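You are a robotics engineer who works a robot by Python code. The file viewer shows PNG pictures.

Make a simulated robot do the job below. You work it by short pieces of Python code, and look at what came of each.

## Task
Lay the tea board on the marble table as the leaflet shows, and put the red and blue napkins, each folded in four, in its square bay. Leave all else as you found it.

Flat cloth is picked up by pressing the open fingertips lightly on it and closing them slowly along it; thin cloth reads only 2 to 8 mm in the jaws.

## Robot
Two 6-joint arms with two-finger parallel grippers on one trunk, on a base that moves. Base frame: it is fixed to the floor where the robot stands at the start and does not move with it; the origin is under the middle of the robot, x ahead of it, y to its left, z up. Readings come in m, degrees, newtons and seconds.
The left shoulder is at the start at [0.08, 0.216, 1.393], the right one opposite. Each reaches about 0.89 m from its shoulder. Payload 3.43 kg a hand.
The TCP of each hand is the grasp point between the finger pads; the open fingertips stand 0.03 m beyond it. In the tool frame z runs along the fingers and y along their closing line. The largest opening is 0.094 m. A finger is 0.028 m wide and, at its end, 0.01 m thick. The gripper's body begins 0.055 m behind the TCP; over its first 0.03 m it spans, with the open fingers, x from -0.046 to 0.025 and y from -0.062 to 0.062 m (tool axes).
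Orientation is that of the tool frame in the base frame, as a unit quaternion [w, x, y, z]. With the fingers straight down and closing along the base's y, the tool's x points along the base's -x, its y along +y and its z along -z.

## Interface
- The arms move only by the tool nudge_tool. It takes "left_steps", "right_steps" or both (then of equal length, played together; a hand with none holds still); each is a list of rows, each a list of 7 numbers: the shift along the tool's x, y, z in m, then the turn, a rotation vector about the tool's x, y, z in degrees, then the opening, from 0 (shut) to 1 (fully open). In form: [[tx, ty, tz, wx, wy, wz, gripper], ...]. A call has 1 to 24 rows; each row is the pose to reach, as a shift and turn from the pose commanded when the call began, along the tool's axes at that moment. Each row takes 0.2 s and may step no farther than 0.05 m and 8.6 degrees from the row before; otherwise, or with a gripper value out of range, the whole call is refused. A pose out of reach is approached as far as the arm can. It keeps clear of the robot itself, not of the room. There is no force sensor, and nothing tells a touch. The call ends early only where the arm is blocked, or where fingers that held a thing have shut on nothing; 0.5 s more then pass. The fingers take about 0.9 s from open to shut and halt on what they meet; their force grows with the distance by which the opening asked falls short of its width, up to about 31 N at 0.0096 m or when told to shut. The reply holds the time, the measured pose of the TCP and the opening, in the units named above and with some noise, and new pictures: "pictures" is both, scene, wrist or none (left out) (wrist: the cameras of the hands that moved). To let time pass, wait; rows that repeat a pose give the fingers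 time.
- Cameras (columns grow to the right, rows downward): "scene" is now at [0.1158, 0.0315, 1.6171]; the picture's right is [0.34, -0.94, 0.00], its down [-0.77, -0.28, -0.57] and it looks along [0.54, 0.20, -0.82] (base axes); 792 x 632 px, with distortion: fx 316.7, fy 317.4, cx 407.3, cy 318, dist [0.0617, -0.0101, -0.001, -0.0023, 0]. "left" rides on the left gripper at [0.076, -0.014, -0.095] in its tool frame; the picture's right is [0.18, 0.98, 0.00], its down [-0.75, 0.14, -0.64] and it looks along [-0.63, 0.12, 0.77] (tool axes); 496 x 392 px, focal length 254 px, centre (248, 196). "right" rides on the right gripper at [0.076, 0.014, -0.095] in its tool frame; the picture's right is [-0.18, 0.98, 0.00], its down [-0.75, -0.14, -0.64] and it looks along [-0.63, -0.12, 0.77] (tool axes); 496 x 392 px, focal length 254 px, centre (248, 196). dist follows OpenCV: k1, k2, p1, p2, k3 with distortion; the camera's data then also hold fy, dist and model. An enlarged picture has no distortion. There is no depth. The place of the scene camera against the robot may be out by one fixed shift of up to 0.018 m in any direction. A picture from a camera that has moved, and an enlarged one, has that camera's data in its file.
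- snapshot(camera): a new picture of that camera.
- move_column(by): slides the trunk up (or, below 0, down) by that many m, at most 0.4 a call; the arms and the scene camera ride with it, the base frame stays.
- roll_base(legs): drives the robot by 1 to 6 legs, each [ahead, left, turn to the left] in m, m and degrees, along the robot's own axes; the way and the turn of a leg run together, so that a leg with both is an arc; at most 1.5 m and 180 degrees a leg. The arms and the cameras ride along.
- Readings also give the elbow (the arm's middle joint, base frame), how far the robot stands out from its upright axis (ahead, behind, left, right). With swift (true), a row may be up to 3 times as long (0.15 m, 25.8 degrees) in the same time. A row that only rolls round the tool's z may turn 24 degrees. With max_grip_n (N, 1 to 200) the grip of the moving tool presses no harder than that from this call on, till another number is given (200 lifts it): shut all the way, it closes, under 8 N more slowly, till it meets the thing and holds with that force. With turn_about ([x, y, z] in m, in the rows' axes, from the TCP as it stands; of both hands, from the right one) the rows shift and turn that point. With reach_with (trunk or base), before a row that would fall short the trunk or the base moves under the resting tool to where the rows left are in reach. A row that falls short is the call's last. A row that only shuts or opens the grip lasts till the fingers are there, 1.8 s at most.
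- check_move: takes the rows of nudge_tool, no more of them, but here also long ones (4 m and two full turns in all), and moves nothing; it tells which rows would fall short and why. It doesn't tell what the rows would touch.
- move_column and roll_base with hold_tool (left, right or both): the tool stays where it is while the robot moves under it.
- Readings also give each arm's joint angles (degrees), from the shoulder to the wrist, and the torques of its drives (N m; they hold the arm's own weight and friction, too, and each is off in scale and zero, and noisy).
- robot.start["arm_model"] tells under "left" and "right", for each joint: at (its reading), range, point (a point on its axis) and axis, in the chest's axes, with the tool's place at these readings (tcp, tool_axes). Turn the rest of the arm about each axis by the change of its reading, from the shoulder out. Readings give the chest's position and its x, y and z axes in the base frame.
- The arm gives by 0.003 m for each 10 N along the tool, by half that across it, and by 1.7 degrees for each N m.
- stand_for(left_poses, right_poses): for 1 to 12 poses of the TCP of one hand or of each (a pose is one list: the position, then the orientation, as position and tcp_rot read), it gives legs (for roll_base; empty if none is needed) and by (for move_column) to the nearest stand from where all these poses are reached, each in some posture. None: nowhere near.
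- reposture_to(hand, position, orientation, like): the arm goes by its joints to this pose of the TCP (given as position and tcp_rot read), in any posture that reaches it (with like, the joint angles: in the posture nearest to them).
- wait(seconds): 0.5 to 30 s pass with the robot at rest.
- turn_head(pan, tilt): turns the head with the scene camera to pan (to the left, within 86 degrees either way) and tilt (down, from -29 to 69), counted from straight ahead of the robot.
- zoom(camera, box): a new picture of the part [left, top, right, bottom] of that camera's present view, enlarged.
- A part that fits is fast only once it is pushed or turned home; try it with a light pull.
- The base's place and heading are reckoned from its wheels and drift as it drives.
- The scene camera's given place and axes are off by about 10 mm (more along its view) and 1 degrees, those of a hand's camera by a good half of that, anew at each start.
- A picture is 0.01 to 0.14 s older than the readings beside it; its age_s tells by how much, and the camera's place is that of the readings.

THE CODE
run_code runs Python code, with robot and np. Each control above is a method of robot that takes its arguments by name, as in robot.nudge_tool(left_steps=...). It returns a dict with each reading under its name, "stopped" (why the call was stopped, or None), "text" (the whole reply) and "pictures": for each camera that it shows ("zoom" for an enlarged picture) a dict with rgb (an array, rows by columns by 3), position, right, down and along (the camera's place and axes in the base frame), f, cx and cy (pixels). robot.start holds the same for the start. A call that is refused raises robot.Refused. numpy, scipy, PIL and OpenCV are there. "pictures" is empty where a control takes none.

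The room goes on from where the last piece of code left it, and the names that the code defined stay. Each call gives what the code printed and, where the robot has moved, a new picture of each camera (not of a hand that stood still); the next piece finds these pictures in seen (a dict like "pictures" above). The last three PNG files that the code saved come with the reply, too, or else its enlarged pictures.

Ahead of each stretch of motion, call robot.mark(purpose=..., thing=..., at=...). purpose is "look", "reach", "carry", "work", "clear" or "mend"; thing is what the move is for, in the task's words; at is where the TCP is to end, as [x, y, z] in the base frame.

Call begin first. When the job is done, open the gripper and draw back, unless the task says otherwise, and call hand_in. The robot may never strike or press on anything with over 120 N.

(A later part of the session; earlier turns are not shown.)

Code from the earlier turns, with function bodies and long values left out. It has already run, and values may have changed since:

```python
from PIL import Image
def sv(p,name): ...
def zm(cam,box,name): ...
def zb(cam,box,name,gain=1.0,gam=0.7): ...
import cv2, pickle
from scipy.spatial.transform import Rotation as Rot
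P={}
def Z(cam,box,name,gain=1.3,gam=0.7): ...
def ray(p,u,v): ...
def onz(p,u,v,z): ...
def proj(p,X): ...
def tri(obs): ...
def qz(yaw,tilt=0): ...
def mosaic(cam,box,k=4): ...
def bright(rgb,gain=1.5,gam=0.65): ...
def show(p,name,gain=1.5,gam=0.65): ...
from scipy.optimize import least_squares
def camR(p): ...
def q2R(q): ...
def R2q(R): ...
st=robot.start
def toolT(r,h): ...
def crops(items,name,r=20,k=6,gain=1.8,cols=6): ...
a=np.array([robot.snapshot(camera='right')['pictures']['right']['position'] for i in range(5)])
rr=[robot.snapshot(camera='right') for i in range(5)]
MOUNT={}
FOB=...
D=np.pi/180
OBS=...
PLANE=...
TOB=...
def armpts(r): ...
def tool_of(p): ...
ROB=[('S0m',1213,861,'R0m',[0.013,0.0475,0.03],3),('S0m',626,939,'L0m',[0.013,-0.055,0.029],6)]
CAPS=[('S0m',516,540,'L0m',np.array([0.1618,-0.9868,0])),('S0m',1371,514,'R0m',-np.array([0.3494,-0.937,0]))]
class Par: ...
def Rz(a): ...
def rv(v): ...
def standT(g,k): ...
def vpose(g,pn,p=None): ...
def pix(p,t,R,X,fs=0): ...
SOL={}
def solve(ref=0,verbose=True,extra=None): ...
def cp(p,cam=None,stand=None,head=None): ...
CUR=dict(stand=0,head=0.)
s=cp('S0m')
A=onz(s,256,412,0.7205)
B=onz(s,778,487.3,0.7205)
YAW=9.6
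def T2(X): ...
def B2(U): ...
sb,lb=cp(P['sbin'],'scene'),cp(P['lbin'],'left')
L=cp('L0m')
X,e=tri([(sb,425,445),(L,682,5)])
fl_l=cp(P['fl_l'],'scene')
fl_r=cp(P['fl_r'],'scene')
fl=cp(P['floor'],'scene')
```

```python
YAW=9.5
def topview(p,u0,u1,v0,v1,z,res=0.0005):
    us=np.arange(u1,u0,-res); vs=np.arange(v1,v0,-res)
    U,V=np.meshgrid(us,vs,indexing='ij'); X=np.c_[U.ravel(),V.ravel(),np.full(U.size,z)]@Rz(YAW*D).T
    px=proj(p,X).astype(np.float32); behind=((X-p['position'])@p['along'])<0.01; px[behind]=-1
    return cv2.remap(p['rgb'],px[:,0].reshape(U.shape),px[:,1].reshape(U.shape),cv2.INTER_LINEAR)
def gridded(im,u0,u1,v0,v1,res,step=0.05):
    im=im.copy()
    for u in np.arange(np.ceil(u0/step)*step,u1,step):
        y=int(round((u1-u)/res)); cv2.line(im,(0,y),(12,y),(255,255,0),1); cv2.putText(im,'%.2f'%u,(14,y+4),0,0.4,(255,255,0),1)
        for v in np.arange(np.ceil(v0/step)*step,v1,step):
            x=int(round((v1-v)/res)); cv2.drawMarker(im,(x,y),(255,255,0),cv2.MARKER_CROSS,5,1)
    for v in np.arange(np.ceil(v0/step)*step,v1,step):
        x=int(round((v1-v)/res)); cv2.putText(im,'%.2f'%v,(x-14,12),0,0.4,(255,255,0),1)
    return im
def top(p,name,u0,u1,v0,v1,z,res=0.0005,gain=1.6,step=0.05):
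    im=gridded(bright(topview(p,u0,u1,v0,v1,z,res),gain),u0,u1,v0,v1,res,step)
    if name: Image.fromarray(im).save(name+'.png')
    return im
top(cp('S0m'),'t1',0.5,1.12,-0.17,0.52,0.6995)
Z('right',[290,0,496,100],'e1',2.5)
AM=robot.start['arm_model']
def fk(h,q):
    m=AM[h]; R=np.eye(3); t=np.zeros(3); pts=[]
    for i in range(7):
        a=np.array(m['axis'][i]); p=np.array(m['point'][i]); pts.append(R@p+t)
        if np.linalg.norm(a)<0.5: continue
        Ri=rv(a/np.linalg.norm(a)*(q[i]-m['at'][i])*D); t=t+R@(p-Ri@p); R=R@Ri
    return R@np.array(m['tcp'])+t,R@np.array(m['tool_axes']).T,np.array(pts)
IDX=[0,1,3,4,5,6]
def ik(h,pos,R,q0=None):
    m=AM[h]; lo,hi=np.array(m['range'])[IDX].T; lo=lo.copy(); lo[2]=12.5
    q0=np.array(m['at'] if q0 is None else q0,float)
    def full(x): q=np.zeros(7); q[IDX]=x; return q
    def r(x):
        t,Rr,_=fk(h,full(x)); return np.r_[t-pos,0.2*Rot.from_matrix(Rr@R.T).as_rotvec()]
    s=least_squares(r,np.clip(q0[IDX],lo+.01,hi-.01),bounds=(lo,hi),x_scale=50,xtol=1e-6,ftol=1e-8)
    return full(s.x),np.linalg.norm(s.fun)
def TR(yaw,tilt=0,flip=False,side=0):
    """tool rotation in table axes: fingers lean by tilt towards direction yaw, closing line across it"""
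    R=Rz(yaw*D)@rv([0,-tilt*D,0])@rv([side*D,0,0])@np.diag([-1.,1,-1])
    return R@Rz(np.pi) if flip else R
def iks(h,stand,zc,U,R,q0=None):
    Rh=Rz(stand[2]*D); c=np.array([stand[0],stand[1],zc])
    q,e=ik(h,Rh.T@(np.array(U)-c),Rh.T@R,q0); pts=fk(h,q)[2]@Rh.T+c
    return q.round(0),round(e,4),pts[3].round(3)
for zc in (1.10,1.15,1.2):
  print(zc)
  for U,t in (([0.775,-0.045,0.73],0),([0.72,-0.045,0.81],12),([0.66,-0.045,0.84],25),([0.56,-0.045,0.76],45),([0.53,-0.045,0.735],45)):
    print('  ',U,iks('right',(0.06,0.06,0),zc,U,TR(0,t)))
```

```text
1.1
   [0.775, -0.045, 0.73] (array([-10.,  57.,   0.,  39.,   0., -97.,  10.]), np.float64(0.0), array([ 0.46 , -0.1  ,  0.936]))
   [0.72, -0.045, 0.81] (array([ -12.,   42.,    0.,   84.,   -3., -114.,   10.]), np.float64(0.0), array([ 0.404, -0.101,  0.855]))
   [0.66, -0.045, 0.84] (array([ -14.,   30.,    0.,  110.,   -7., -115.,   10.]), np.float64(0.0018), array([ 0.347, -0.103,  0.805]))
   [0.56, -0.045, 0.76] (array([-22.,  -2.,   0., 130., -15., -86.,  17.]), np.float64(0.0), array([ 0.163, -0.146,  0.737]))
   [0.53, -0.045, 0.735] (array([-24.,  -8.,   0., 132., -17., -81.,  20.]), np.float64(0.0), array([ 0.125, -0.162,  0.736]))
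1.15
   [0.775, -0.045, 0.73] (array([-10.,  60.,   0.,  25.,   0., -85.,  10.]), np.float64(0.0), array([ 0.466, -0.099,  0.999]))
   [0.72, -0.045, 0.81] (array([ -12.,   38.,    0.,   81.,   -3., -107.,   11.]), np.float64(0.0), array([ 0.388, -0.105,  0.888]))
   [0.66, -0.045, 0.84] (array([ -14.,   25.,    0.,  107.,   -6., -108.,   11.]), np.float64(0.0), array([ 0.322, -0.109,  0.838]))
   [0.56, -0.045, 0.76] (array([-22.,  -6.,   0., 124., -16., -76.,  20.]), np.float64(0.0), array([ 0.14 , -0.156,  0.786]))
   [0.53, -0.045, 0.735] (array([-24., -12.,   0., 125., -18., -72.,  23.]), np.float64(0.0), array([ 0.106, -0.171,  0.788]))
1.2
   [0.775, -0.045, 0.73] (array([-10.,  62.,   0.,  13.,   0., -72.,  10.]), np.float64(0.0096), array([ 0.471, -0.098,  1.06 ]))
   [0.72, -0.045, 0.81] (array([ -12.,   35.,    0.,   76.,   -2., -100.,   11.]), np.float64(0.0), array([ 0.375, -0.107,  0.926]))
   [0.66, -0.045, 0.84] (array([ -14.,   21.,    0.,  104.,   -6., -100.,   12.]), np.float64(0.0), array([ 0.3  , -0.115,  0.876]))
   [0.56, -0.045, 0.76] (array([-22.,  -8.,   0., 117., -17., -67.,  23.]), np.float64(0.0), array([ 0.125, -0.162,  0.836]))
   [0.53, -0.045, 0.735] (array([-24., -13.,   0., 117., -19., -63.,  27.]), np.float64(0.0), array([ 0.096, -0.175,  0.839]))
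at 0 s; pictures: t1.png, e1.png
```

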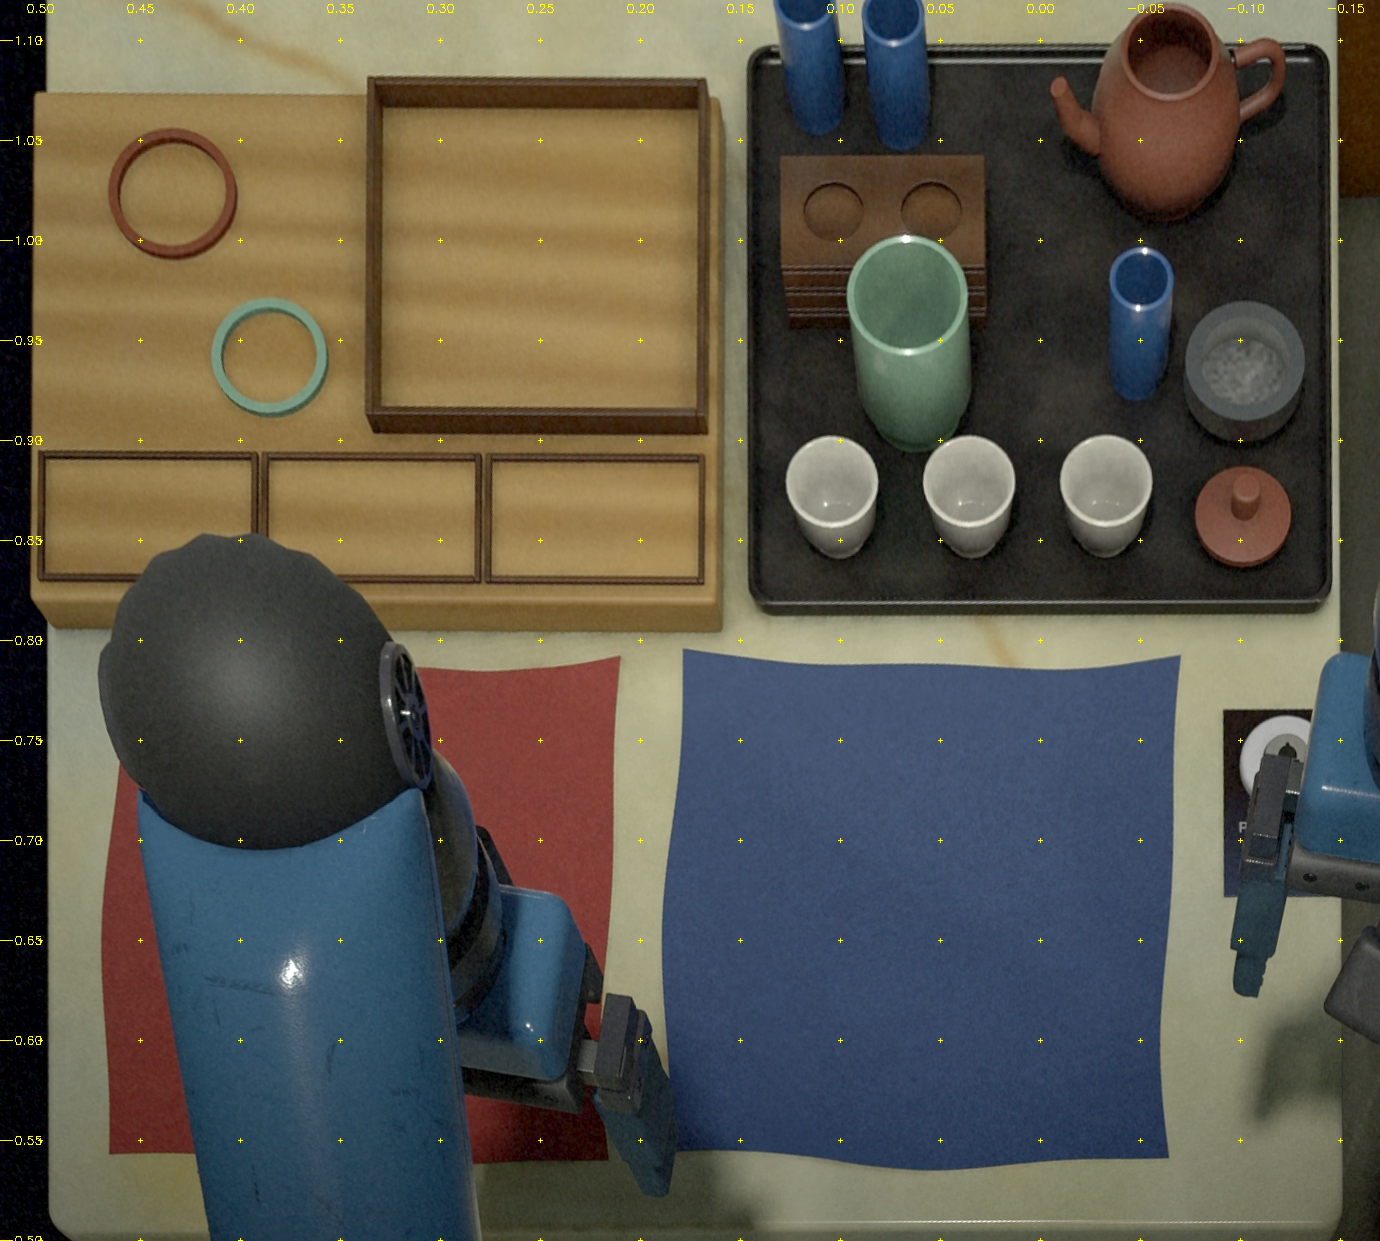

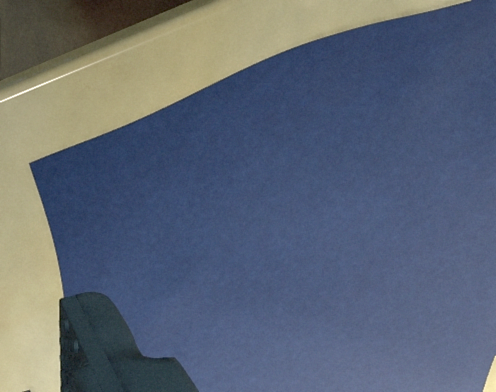

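```python
from scipy.spatial.transform import Slerp
LAST=dict(robot.start); GR={'left':1.0,'right':1.0}; CMD={}
def upd(r,pr=True):
    for k,v in r.items():
        if k not in ('pictures',): LAST[k]=v
    LAST['pics']=r.get('pictures',{})
    ax=np.array(LAST['chest axes']); CUR['head']=float(np.degrees(np.arctan2(ax[0][1],ax[0][0])))
    if r.get('stopped'): print('STOPPED',r['stopped']); print(r['text'])
    if pr: status()
    return r
def rep2tab():
    Rs,ts=standT(lambda n:SOL.get(n,np.zeros(3)),CUR['stand']); A=Rz(-YAW*D); return A@Rs,A@ts
def tab2rep(U):
    A,b=rep2tab(); return A.T@(np.array(U,float)-b)
def campose(h):
    p=dict(robot.snapshot(camera=h)['pictures'][h]); p['cam']=h; return tool_of(p)
def cur(h,src='mix'):
    t,R=toolT(LAST,h); t2,R2=campose(h)
    t={'mix':(t+t2)/2,'cam':t2,'read':t}[src]
    A,b=rep2tab(); return A@t+b,A@R2
def chest():
    A,b=rep2tab(); ax=A@np.array(LAST['chest axes']).T; return A@np.array(LAST['chest position'])+b,np.degrees(np.arctan2(ax[1,0],ax[0,0]))
def status():
    c,hd=chest(); print('t',LAST['clock'],'chest',c,round(hd,2))
    for h in ('left','right'):
        t,R=cur(h,'cam'); t1,_=cur(h,'read'); print(' ',h,t,'read-cam',((t1-t)*1000).round(1),'z',R[:,2].round(3),'y',R[:,1].round(3),'w',LAST[h+'_width'],'q',LAST[h+'_joint angles'],'tq',LAST[h+'_joint torques'])
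def mark(purpose,thing,U): robot.mark(purpose=purpose,thing=thing,at=[round(float(x),4) for x in tab2rep(U)])
def W(U,R=None,w=None,v=None,blend=0.04): return dict(U=np.array(U,float),R=R,w=w,v=v,blend=blend)
def dense(start,wps):
    pts=[start]
    for w in wps:
        w=dict(w)
        if w['R'] is None: w['R']=pts[-1]['R']
        if w['w'] is None: w['w']=pts[-1]['w']
        pts.append(w)
    return pts
def lerp(a,b,s):
    dR=Rot.from_matrix(a[1].T@b[1]).as_rotvec(); return (a[0]+(b[0]-a[0])*s,a[1]@rv(dR*s),a[2]+(b[2]-a[2])*s)
def plan(hw,v=0.2,wmax=38,acc=0.5,starts=None):
    hs=list(hw); PT={}
    for h in hs:
        t,R=(starts or {}).get(h) or cur(h); PT[h]=dense(dict(U=t,R=R,w=GR[h]*0.094),hw[h])
    n=len(PT[hs[0]])-1; K={h:[(p['U'],p['R'],p['w']) for p in PT[h]] for h in hs}
    L=[max(max(np.linalg.norm(K[h][i+1][0]-K[h][i][0]) for h in hs),1e-4) for i in range(n)]
    S={h:[K[h][0]] for h in hs}; V=[]
    for i in range(n):
        a=0 if i==0 else min(0.5,PT[hs[0]][i]['blend']/L[i]); b=0 if i==n-1 else min(0.5,PT[hs[0]][i+1]['blend']/L[i])
        vi=PT[hs[0]][i+1]['v'] or v
        for s in np.linspace(a,1-b,41)[1:]:
            for h in hs: S[h].append(lerp(K[h][i],K[h][i+1],s))
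            V.append(vi)
        if i<n-1 and b>0:
            c=min(0.5,PT[hs[0]][i+1]['blend']/L[i+1]); vj=PT[hs[0]][i+2]['v'] or v
            for s in np.linspace(0,1,31)[1:]:
                for h in hs:
                    A_=lerp(K[h][i],K[h][i+1],1-b); C_=lerp(K[h][i+1],K[h][i+2],c)
                    S[h].append(lerp(lerp(A_,K[h][i+1],s),lerp(K[h][i+1],C_,s),s))
                V.append(vi+(vj-vi)*s)
    m=len(V); ds=np.zeros(m); V=np.array(V)
    for j in range(m):
        for h in hs:
            a,b=S[h][j],S[h][j+1]; dr=Rot.from_matrix(a[1].T@b[1]).as_rotvec()
            ds[j]=max(ds[j],np.linalg.norm(b[0]-a[0]),np.linalg.norm(dr)/D/wmax*V[j],abs(b[2]-a[2])/0.09*V[j],1e-7)
    sp=np.r_[0,np.minimum(V[:-1],V[1:]),0.]
    for j in range(m): sp[j+1]=min(sp[j+1],np.sqrt(sp[j]**2+2*acc*ds[j]))
    for j in range(m-1,-1,-1): sp[j]=min(sp[j],np.sqrt(sp[j+1]**2+2*acc*0.7*ds[j]))
    T=np.r_[0,np.cumsum(2*ds/np.maximum(sp[:-1]+sp[1:],1e-6))]; N=max(1,int(np.ceil(T[-1]/0.2)))
    out={h:[] for h in hs}
    for k in range(1,N+1):
        x=np.interp(T[-1]*k/N,T,np.arange(m+1)); j=min(int(x),m-1)
        for h in hs: out[h].append(lerp(S[h][j],S[h][j+1],x-j))
    return dict(start={h:K[h][0] for h in hs},path=out)
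def rows(pl,i0=0,i1=None):
    kw={}
    for h,path in pl['path'].items():
        t0,R0=(pl['start'][h] if i0==0 else path[i0-1])[:2]
        kw[h+'_steps']=[[float(x) for x in np.r_[R0.T@(t-t0),Rot.from_matrix(R0.T@R).as_rotvec()/D,np.clip(w/0.094,0,1)]] for t,R,w in path[i0:i1]]
    return kw
def chk(pl,zc=None,every=3):
    c,hd=chest()
    for h,path in pl['path'].items():
        q=np.array(LAST[h+'_joint angles']); print(h,len(path),'rows')
        for i,(t,R,w) in enumerate(path):
            q,e,el=iks(h,(c[0],c[1],hd),zc or c[2],t,R,q)
            if i%every==every-1 or i==len(path)-1 or e>0.0005: print('  ',i,t.round(3),q.astype(int).tolist(),e,'elbow',el)
    if zc is None: print(robot.check_move(**rows(pl,0,24))['text'])
def go(pl,pr=True,**kw):
    N=len(next(iter(pl['path'].values()))); nc=int(np.ceil(N/24)); cuts=[int(round(N*i/nc)) for i in range(nc+1)]
    for a,b in zip(cuts[:-1],cuts[1:]):
        r=upd(robot.nudge_tool(**rows(pl,a,b),**kw),False)
        for h,path in pl['path'].items(): GR[h]=float(np.clip(path[b-1][2]/0.094,0,1)); CMD[h]=path[b-1][:2]
        if r.get('stopped'): break
    if pr:
        status()
        for h in pl['path']:
            t,R=cur(h); print('  err',h,((t-CMD[h][0])*1000).round(1),(Rot.from_matrix(R@CMD[h][1].T).as_rotvec()/D).round(2))
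    return r
def grab(name,cam,box,k):
    p=mosaic(cam,box,k); p['stand']=CUR['stand']; p['head']=CUR['head']; P[name]=p; return p
mark('reach','blue napkin',[0.58,0.15,0.93])
r=upd(robot.roll_base(legs=[[0.017,0.2,9.5]])); CUR['stand']=1
print(r['text'])
```

```text
t 2.2 chest [0.0354 0.2017 1.3924] 0.22
  left [0.4521 0.4743 0.9284] read-cam [ 1.1 -0.7 -0.8] z [ 0.006 -0.    -1.   ] y [-0.008  1.    -0.001] w 0.094 q [9.3, 0.5, 0.0, 115.0, 0.0, -115.1, -9.3] tq [1.24, 8.53, 0.66, 8.48, 0.17, 0.06, 0.06]
  right [0.564  0.1547 0.935 ] read-cam [ 0.3 -0.   1.2] z [-0.    -0.002 -1.   ] y [-0.004  1.    -0.002] w 0.094 q [-20.4, 21.6, 0.0, 88.1, 0.0, -109.7, 20.4] tq [-0.14, 16.46, -0.32, 6.52, -0.1, -0.16, 0.1]
clock: 2.2
left_position: [0.3688, 0.5419, 0.9276]
left_tcp_rot: [0.003, -0.085, 0.996, -0.001]
left_width: 0.094
left_joint angles: [9.3, 0.5, 0.0, 115.0, 0.0, -115.1, -9.3]
left_joint torques: [1.24, 8.53, 0.66, 8.48, 0.17, 0.06, 0.06]
left_elbow: [0.082, 0.441, 1.031]
right_position: [0.5311, 0.2457, 0.9362]
right_tcp_rot: [0.0, -0.085, 0.996, -0.001]
right_width: 0.094
right_joint angles: [-20.4, 21.6, 0.0, 88.1, 0.0, -109.7, 20.4]
right_joint torques: [-0.14, 16.46, -0.32, 6.52, -0.1, -0.16, 0.1]
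right_elbow: [0.262, 0.087, 1.069]
trunk travel left (down, up): [-0.724, 0.116]
robot x, y, heading: [0.0021, 0.2003, 9.4]
stands out: [0.58, 0.36, 0.34, 0.37]
chest position: [0.0016, 0.2048, 1.3924]
chest axes: [[0.9856, 0.1688, -0.0004], [-0.1688, 0.9856, -0.002], [0.0001, 0.0021, 1.0]]
head pan, tilt: [20.1, 55.0]
at 2 s; pictures: scene, right, left
```

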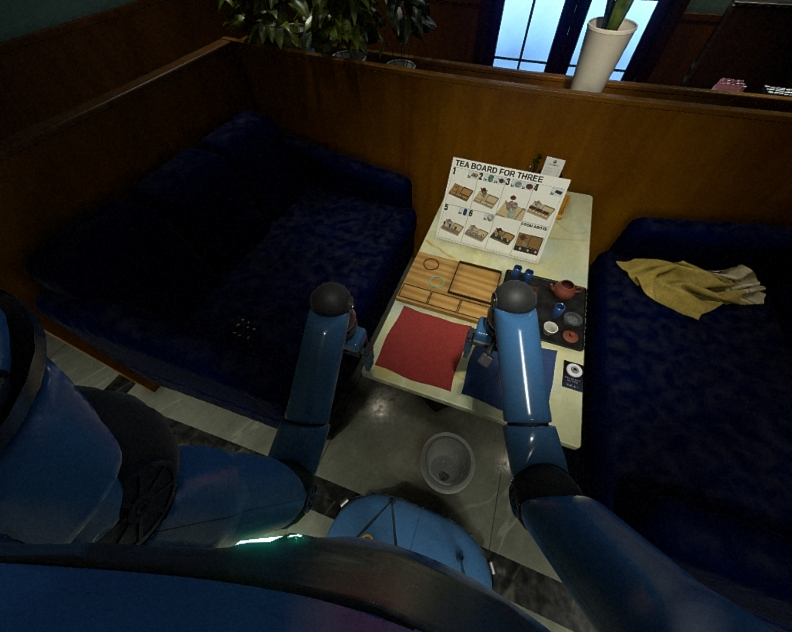

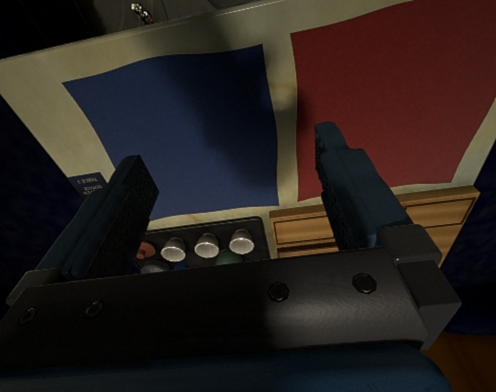

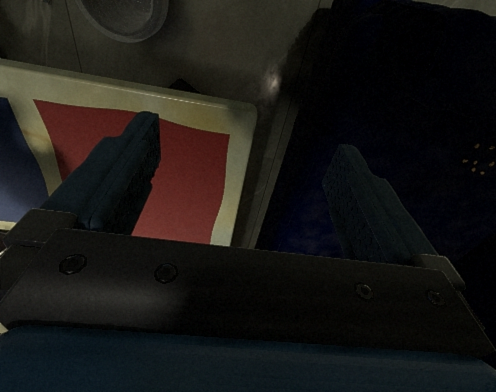

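```python
grab('S1m','scene',[360,245,600,440],6); grab('R1m','right',[0,0,496,280],3); grab('L1m','left',[0,0,330,260],3)
grab('S1f','scene',[200,360,520,600],4)
show(P['S1m'],'S1m');show(P['R1m'],'R1m',2);show(P['S1f'],'S1f',4,0.5)
```

```text
at 2 s; pictures: S1m.png, R1m.png, S1f.png
```

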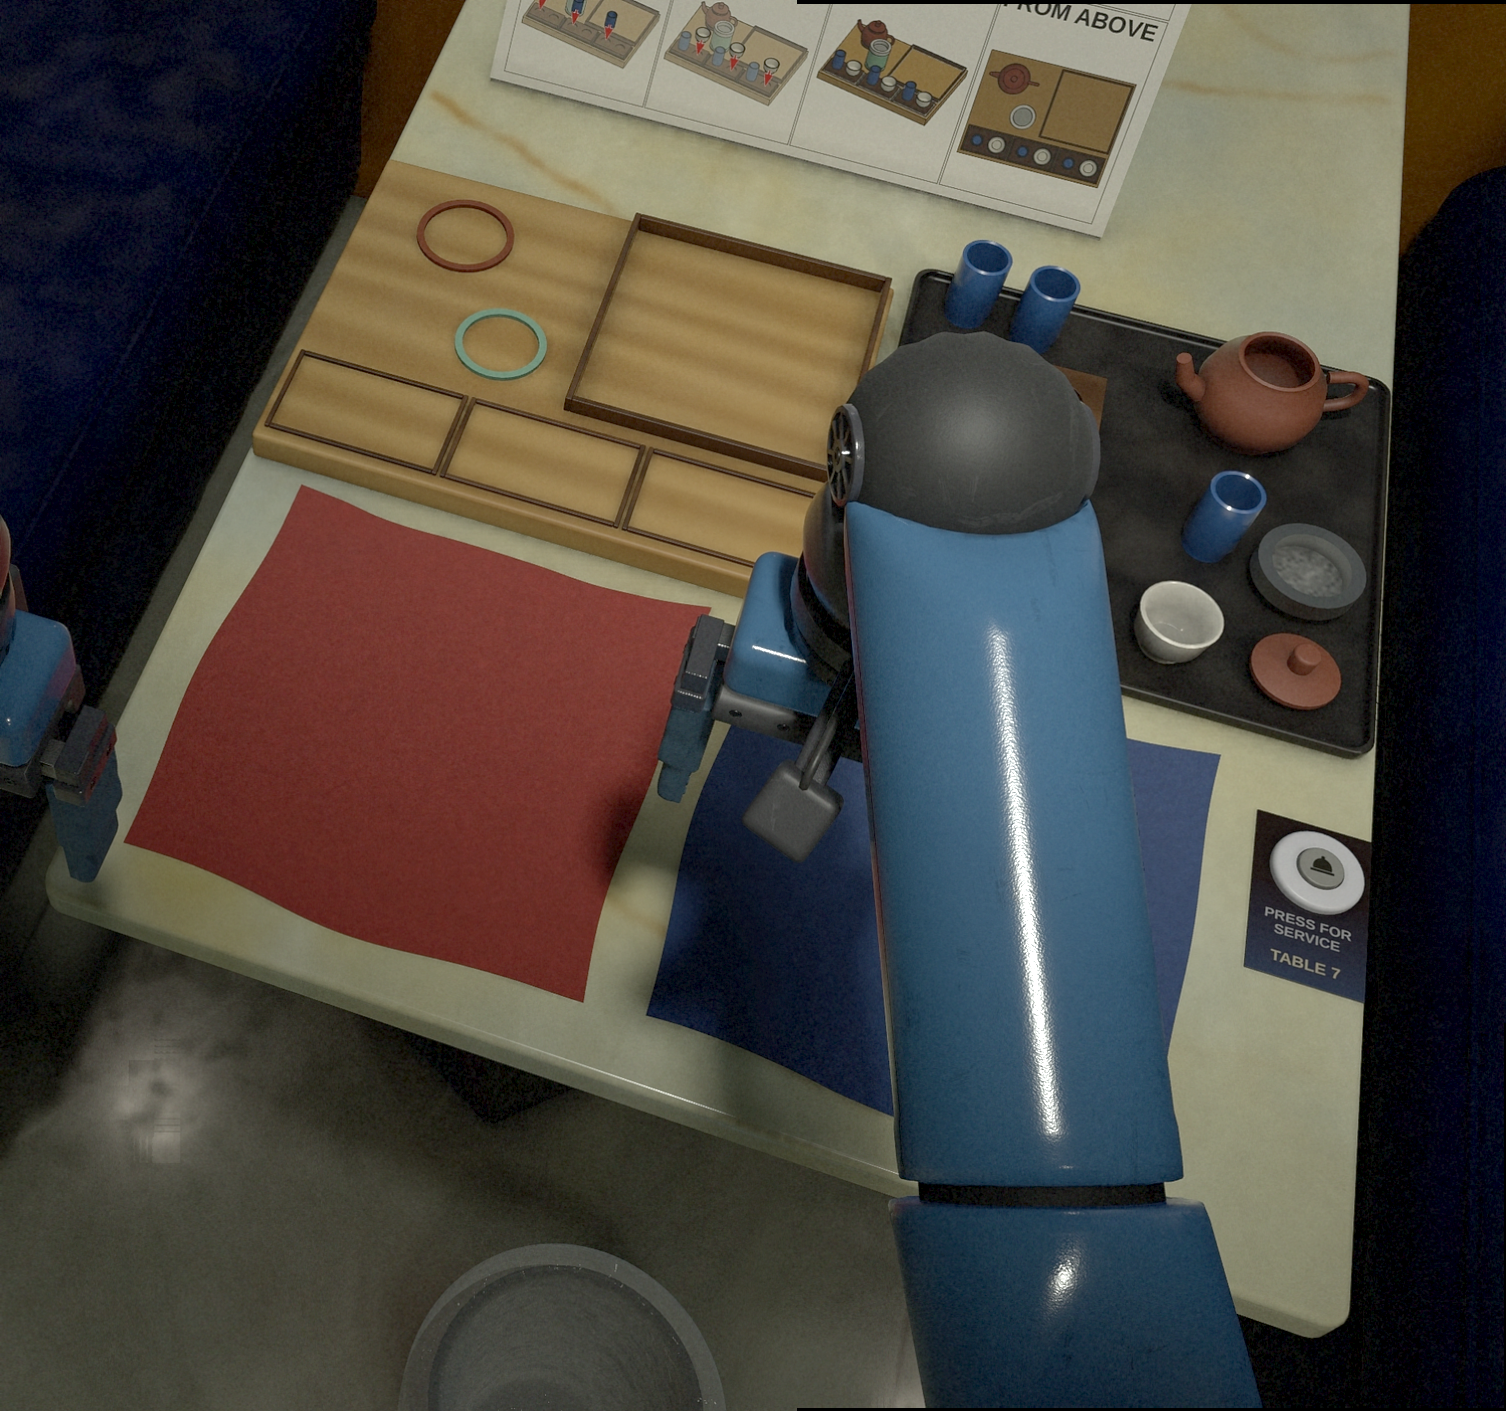

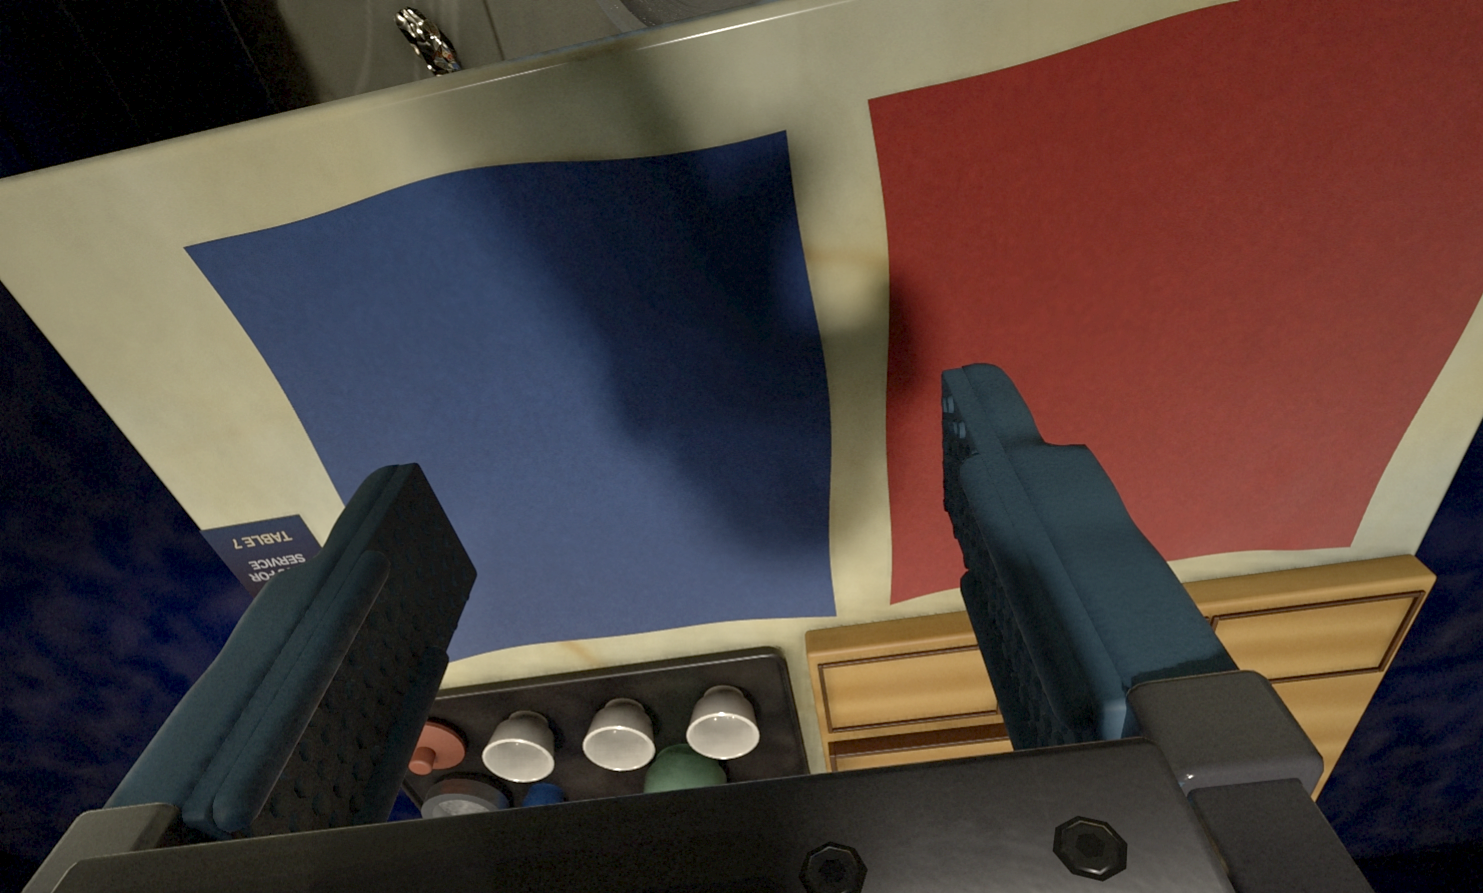

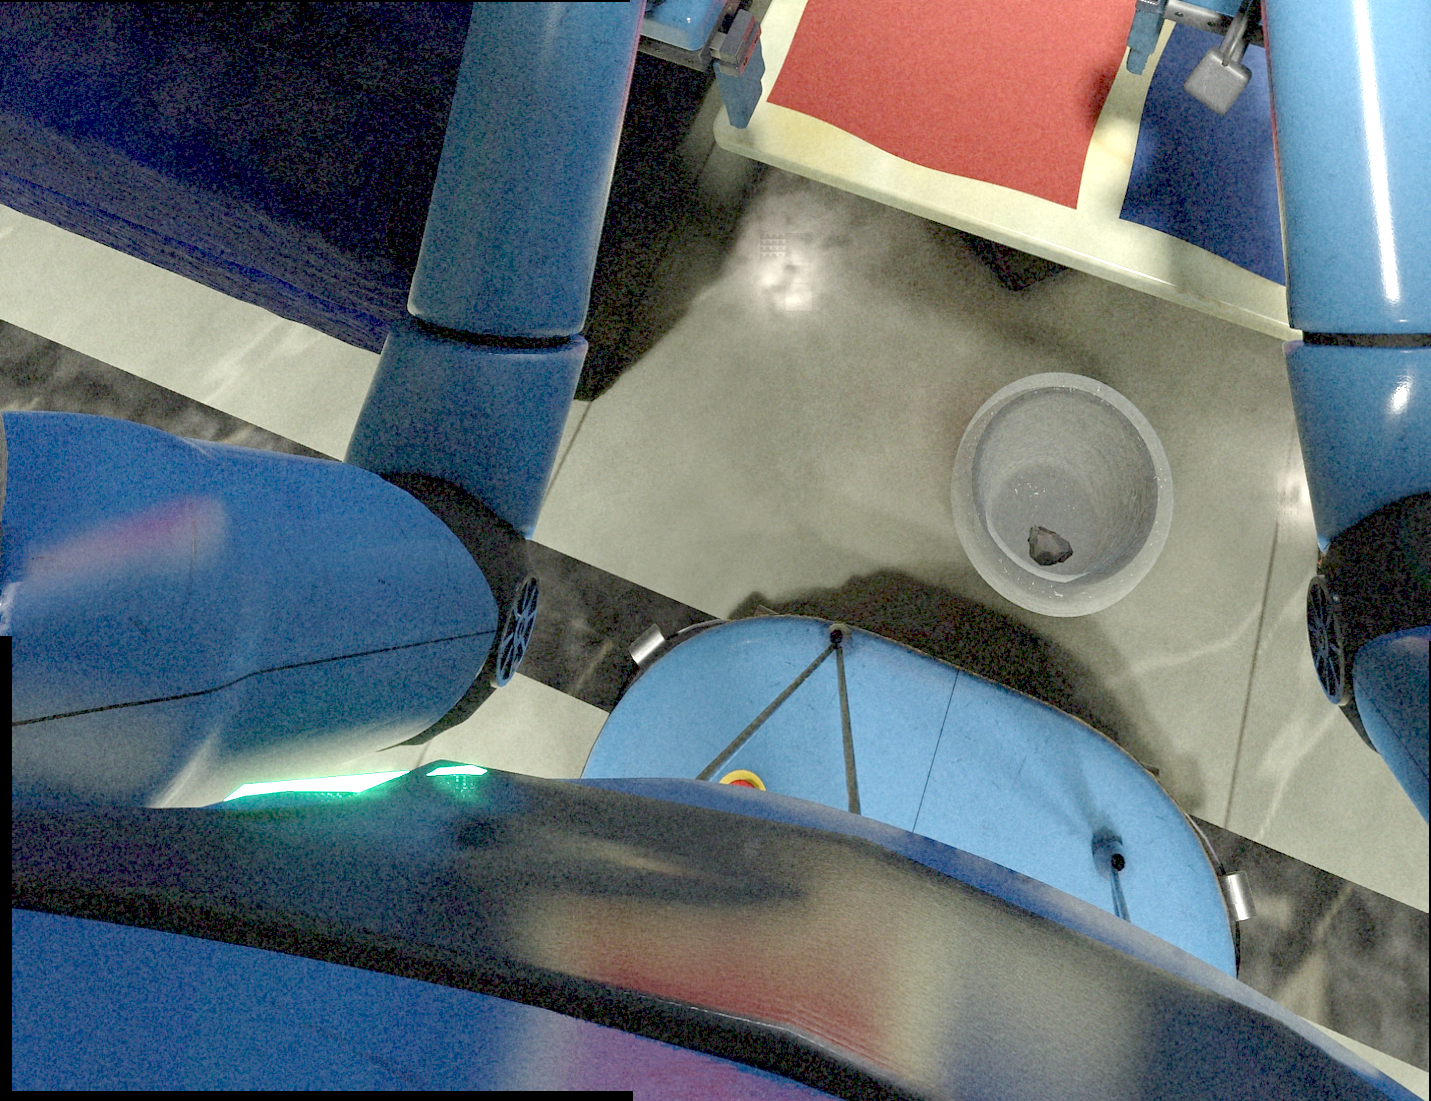

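```python
def refine(pn,u,v,win=9):
    im=cv2.GaussianBlur(P[pn]['rgb'].astype(np.float32),(0,0),1.0)
    gx=cv2.Sobel(im,cv2.CV_32F,1,0); gy=cv2.Sobel(im,cv2.CV_32F,0,1)
    x=np.array([u,v],float)
    for it in range(8):
        i,j=int(round(x[1])),int(round(x[0])); Y,X=np.mgrid[i-win:i+win+1,j-win:j+win+1]
        a,b=gx[Y,X],gy[Y,X]; r=np.hypot(X-x[0],Y-x[1]); w=(r<win)*np.clip((r-2.5)/2,0,1)
        xx,xy,yy=(a*a).sum(-1),(a*b).sum(-1),(b*b).sum(-1); m=xx+yy; w=w*(m>0.06*m.max())
        xx,xy,yy=xx*w,xy*w,yy*w
        x=np.linalg.solve([[xx.sum(),xy.sum()],[xy.sum(),yy.sum()]],[(xx*X+xy*Y).sum(),(xy*X+yy*Y).sum()])
    return float(x[0]),float(x[1])
def addobs(pn,d,win=11,ref=True,sig=1.):
    out=[]
    for n,uv in d.items():
        if uv is None: uv=proj(cp(pn),SOL['p_'+n])[0]
        u,v=uv
        if ref:
            u,v=refine(pn,u,v,win+6); u,v=refine(pn,u,v,win)
        OBS[:]=[o for o in OBS if not(o[0]==pn and o[3]==n)]; OBS.append((pn,u,v,n,sig)); out.append((pn,u,v,n))
    return out
o=addobs('S1m',dict(redFL=(302,485),redNL=(124,842),redNR=(583,1002),redFR=(711,608),blueNL=(646,1015),blueFR=(1221,755),cardFL=(1258,809),cardNL=(1244,965),leafL=(490,78),leafR=(1102,237)))
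o+=addobs('S1m',dict(knob=(1308,655),slot1NL=(264,425),slot1FL=(301,351),bayFL=(637,214),bayFR=(892,279),sFR=(1107,378),spout=(1184,359)),ref=False)
o+=addobs('R1m',dict(blueNR=(184,247),blueNL=(786,130),blueFL=(836,615),redNR=(868,99),redFR=(891,604),redFL=(1351,546),cardNL=(299,514)))
o+=addobs('R1m',dict(knob=(419,765),slot3NR=(818,665),slot3FR=(828,733),slot1NL=(1425,590),slot1FL=(1383,671)),ref=False)
o+=addobs('L1m',dict(redNL=None,redNR=None))
o+=addobs('S0m',dict(leafL=(478,62),leafR=(1058,142)))
o+=addobs('S0m',dict(slot1NL=(256,412),slot1FL=(290,337),bayFL=(611,171),bayFR=(853,201),sFR=(1051,266),spout=(1113,239)),ref=False)
crops(o,'c1',cols=7)
```

```text
at 2 s; pictures: c1.png
```

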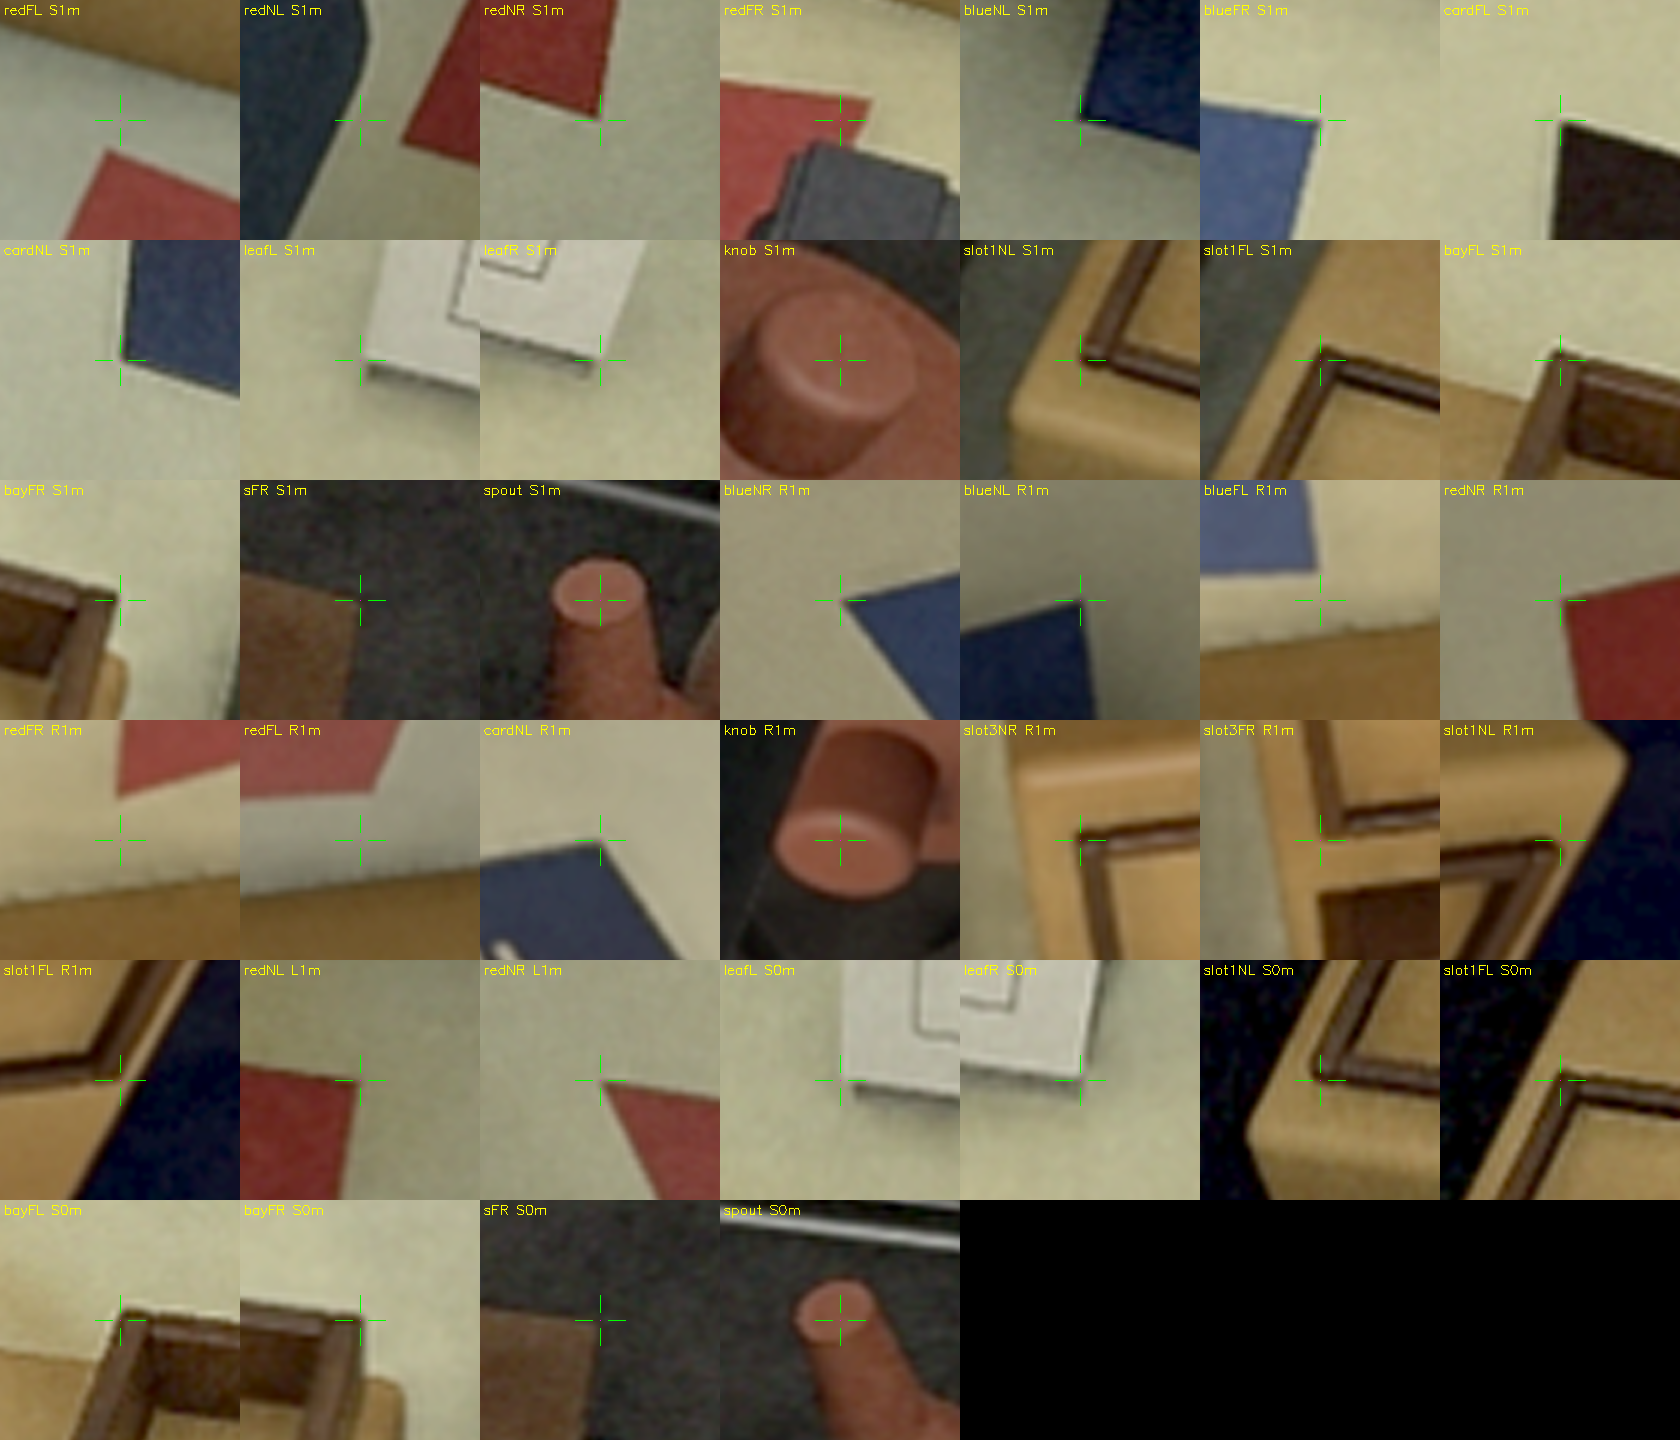

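```python
def addobs(pn,d,win=8,ref=True,sig=1.):
    out=[]
    for n,uv in d.items():
        if uv is None: uv=proj(cp(pn),SOL['p_'+n])[0]
        u,v=uv
        if ref: u,v=refine(pn,u,v,win)
        OBS[:]=[o for o in OBS if not(o[0]==pn and o[3]==n)]; OBS.append((pn,u,v,n,sig)); out.append((pn,u,v,n))
    return out
def adj(pn,n,dx,dy,k=6):
    for i,o in enumerate(OBS):
        if o[0]==pn and o[3]==n: OBS[i]=(pn,o[1]+dx/k,o[2]+dy/k)+tuple(o[3:])
o=addobs('S1m',dict(redFL=(302,485),redNL=(124,842),redFR=(711,608)),win=7)
o+=addobs('R1m',dict(blueFL=(836,615),redFR=(891,604),redFL=(1351,546)))
for a in [('S1m','leafL',5,0),('S1m','leafR',-5,5),('S1m','knob',0,-5),('S1m','slot1NL',3,-3),('S1m','slot1FL',0,-12),('S1m','bayFL',-3,-9),('S1m','bayFR',0,-6),('S1m','sFR',0,0),('S1m','spout',0,-8),
 ('R1m','knob',6,12),('R1m','slot3NR',-3,-3),('R1m','slot3FR',8,-3),('R1m','slot1NL',0,3),('R1m','slot1FL',0,-3),('S0m','leafL',2,0),('S0m','slot1NL',-6,-3),('S0m','slot1FL',0,-5),('S0m','bayFL',0,-10),('S0m','bayFR',3,-4),('S0m','sFR',0,-3),('S0m','spout',-5,-8)]: adj(*a)
PLANE['redFL']=0.001
solve()
sf=cp('S1f')
for z in (0,0.05,0.1,0.2,0.3): print('sofa',z,T2(onz(sf,596,399,z)),T2(onz(cp(P['fl_l'],'scene',0,0),382,416,z)),T2(onz(sf,380,352,z)),T2(onz(sf,10,208,z)))
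for z in (0.1,0.15,0.2,0.25,0.3):
    print(z,[T2(onz(sf,u,v,z))[:2].round(3).tolist() for u,v in [(1085,375),(1040,612),(951,490),(1174,500),(980,420),(975,570)]])
```

```text
cost 14.853584381007401
shift [ 0.003  -0.0109 -0.0049] [0.0061 0.006  0.0067]
scene_t [0.0046 0.0014 0.0046] [0.0057 0.0052 0.0074]
scene_r [-0.1903  0.4024  0.401 ] [0.2092 0.1394 0.1211]
left_t [-0.      0.0029  0.0048] [0.0002 0.0007 0.0023]
left_r [-0.2792 -0.1071  0.4472] [0.2136 0.1102 0.1045]
right_t [ 0.0104 -0.0025  0.0021] [0.0004 0.0007 0.0024]
right_r [-0.5984  0.0695  0.1811] [0.2357 0.1232 0.1051]
scene_f [0.0006] [0.0036]
left_f [0.0004] [0.0031]
right_f [-0.0021] [0.003]
tip [0.0135 0.0006 0.03  ] [0.0003 0.0008 0.0005]
s1 [ 0.0239  0.0215 -0.0639] [0.0007 0.0004 0.0016]
s2 [ 0.0231  0.0394 -0.0634] [0.0014 0.0009 0.0018]
cap [0.0377] [0.0015]
zt [0.6975] [0.003]
stand0 [0. 0. 0.] [0. 0. 0.]
stand1 [-0.0018 -0.0008 -0.0004] [0.0009 0.0012 0.0017]
p_bayFL [0.9788 0.4921 0.7334] [0.0057 0.0027 0.0051]
p_bayFR [1.0069 0.3315 0.7316] [0.0056 0.0018 0.0049]
p_blueFL [0.7568 0.3078 0.6985] [0.003  0.0012 0.003 ]
p_blueFR [0.7943 0.0614 0.6985] [0.0032 0.001  0.003 ]
p_blueNL [0.5069 0.2724 0.6986] [0.0018 0.0009 0.003 ]
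p_blueNR [0.5449 0.0256 0.6986] [0.0019 0.0007 0.003 ]
p_cardFL [0.7714 0.0358 0.6979] [0.003  0.0009 0.003 ]
p_cardNL [0.6787 0.02   0.6979] [0.0025 0.0008 0.003 ]
p_knob [0.8579 0.0416 0.728 ] [0.0033 0.001  0.0032]
p_leafL [1.0778 0.6427 0.7042] [0.0072 0.0041 0.0059]
p_leafR [1.1397 0.2282 0.7005] [0.0069 0.0017 0.0053]
p_redFL [0.7093 0.5842 0.6985] [0.0029 0.0022 0.003 ]
p_redFR [0.7476 0.3381 0.6984] [0.003  0.0013 0.003 ]
p_redNL [0.4595 0.5496 0.6985] [0.0019 0.0018 0.003 ]
p_redNR [0.4976 0.3022 0.6986] [0.0018 0.0009 0.003 ]
p_sFR [0.99   0.1923 0.7346] [0.0053 0.0013 0.0047]
p_slot1FL [0.7831 0.6261 0.7221] [0.0034 0.0027 0.0035]
p_slot1NL [0.7214 0.6159 0.7217] [0.0031 0.0026 0.0034]
p_slot3FR [0.8369 0.3065 0.7202] [0.0035 0.0014 0.0032]
p_slot3NR [0.7748 0.296  0.7198] [0.0031 0.0012 0.0031]
p_spout [1.0052 0.1587 0.7564] [0.0053 0.0013 0.0045]
[]
sofa 0 [0.4124 0.6923 0.    ] [0.3781 0.756  0.    ] [0.3725 0.9662 0.    ] [0.3685 1.5209 0.    ]
sofa 0.05 [0.4044 0.6776 0.05  ] [0.3702 0.7323 0.05  ] [0.3658 0.9429 0.05  ] [0.3619 1.4804 0.05  ]
sofa 0.1 [0.3964 0.6629 0.1   ] [0.3623 0.7087 0.1   ] [0.359  0.9197 0.1   ] [0.3552 1.4399 0.1   ]
sofa 0.2 [0.3804 0.6334 0.2   ] [0.3464 0.6615 0.2   ] [0.3455 0.8732 0.2   ] [0.342  1.3589 0.2   ]
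sofa 0.3 [0.3644 0.604  0.3   ] [0.3305 0.6142 0.3   ] [0.3319 0.8267 0.3   ] [0.3287 1.2779 0.3   ]
0.1 [[0.609, 0.153], [0.362, 0.134], [0.442, 0.257], [0.514, 0.028], [0.521, 0.25], [0.376, 0.209]]
0.15 [[0.593, 0.155], [0.355, 0.137], [0.432, 0.256], [0.502, 0.034], [0.509, 0.249], [0.369, 0.209]]
0.2 [[0.578, 0.157], [0.348, 0.14], [0.423, 0.255], [0.49, 0.04], [0.497, 0.248], [0.362, 0.21]]
0.25 [[0.563, 0.159], [0.341, 0.142], [0.413, 0.254], [0.478, 0.047], [0.485, 0.247], [0.354, 0.21]]
0.3 [[0.548, 0.161], [0.334, 0.145], [0.404, 0.252], [0.466, 0.053], [0.473, 0.246], [0.347, 0.21]]
at 2 s; pictures: none, as the robot has not moved
```

```python
grab('L1f','left',[0,0,496,270],2)
acc=np.mean([mosaic('left',[200,0,496,270],2)['rgb'].astype(float) for i in range(4)],0)
grab('L1g','left',[200,0,496,270],2); P['L1g']['rgb']=acc
show(P['L1g'],'L1g',8,0.6); show(P['L1f'],'L1f',4,0.6)
```

```text
at 2 s; pictures: L1g.png, L1f.png
```

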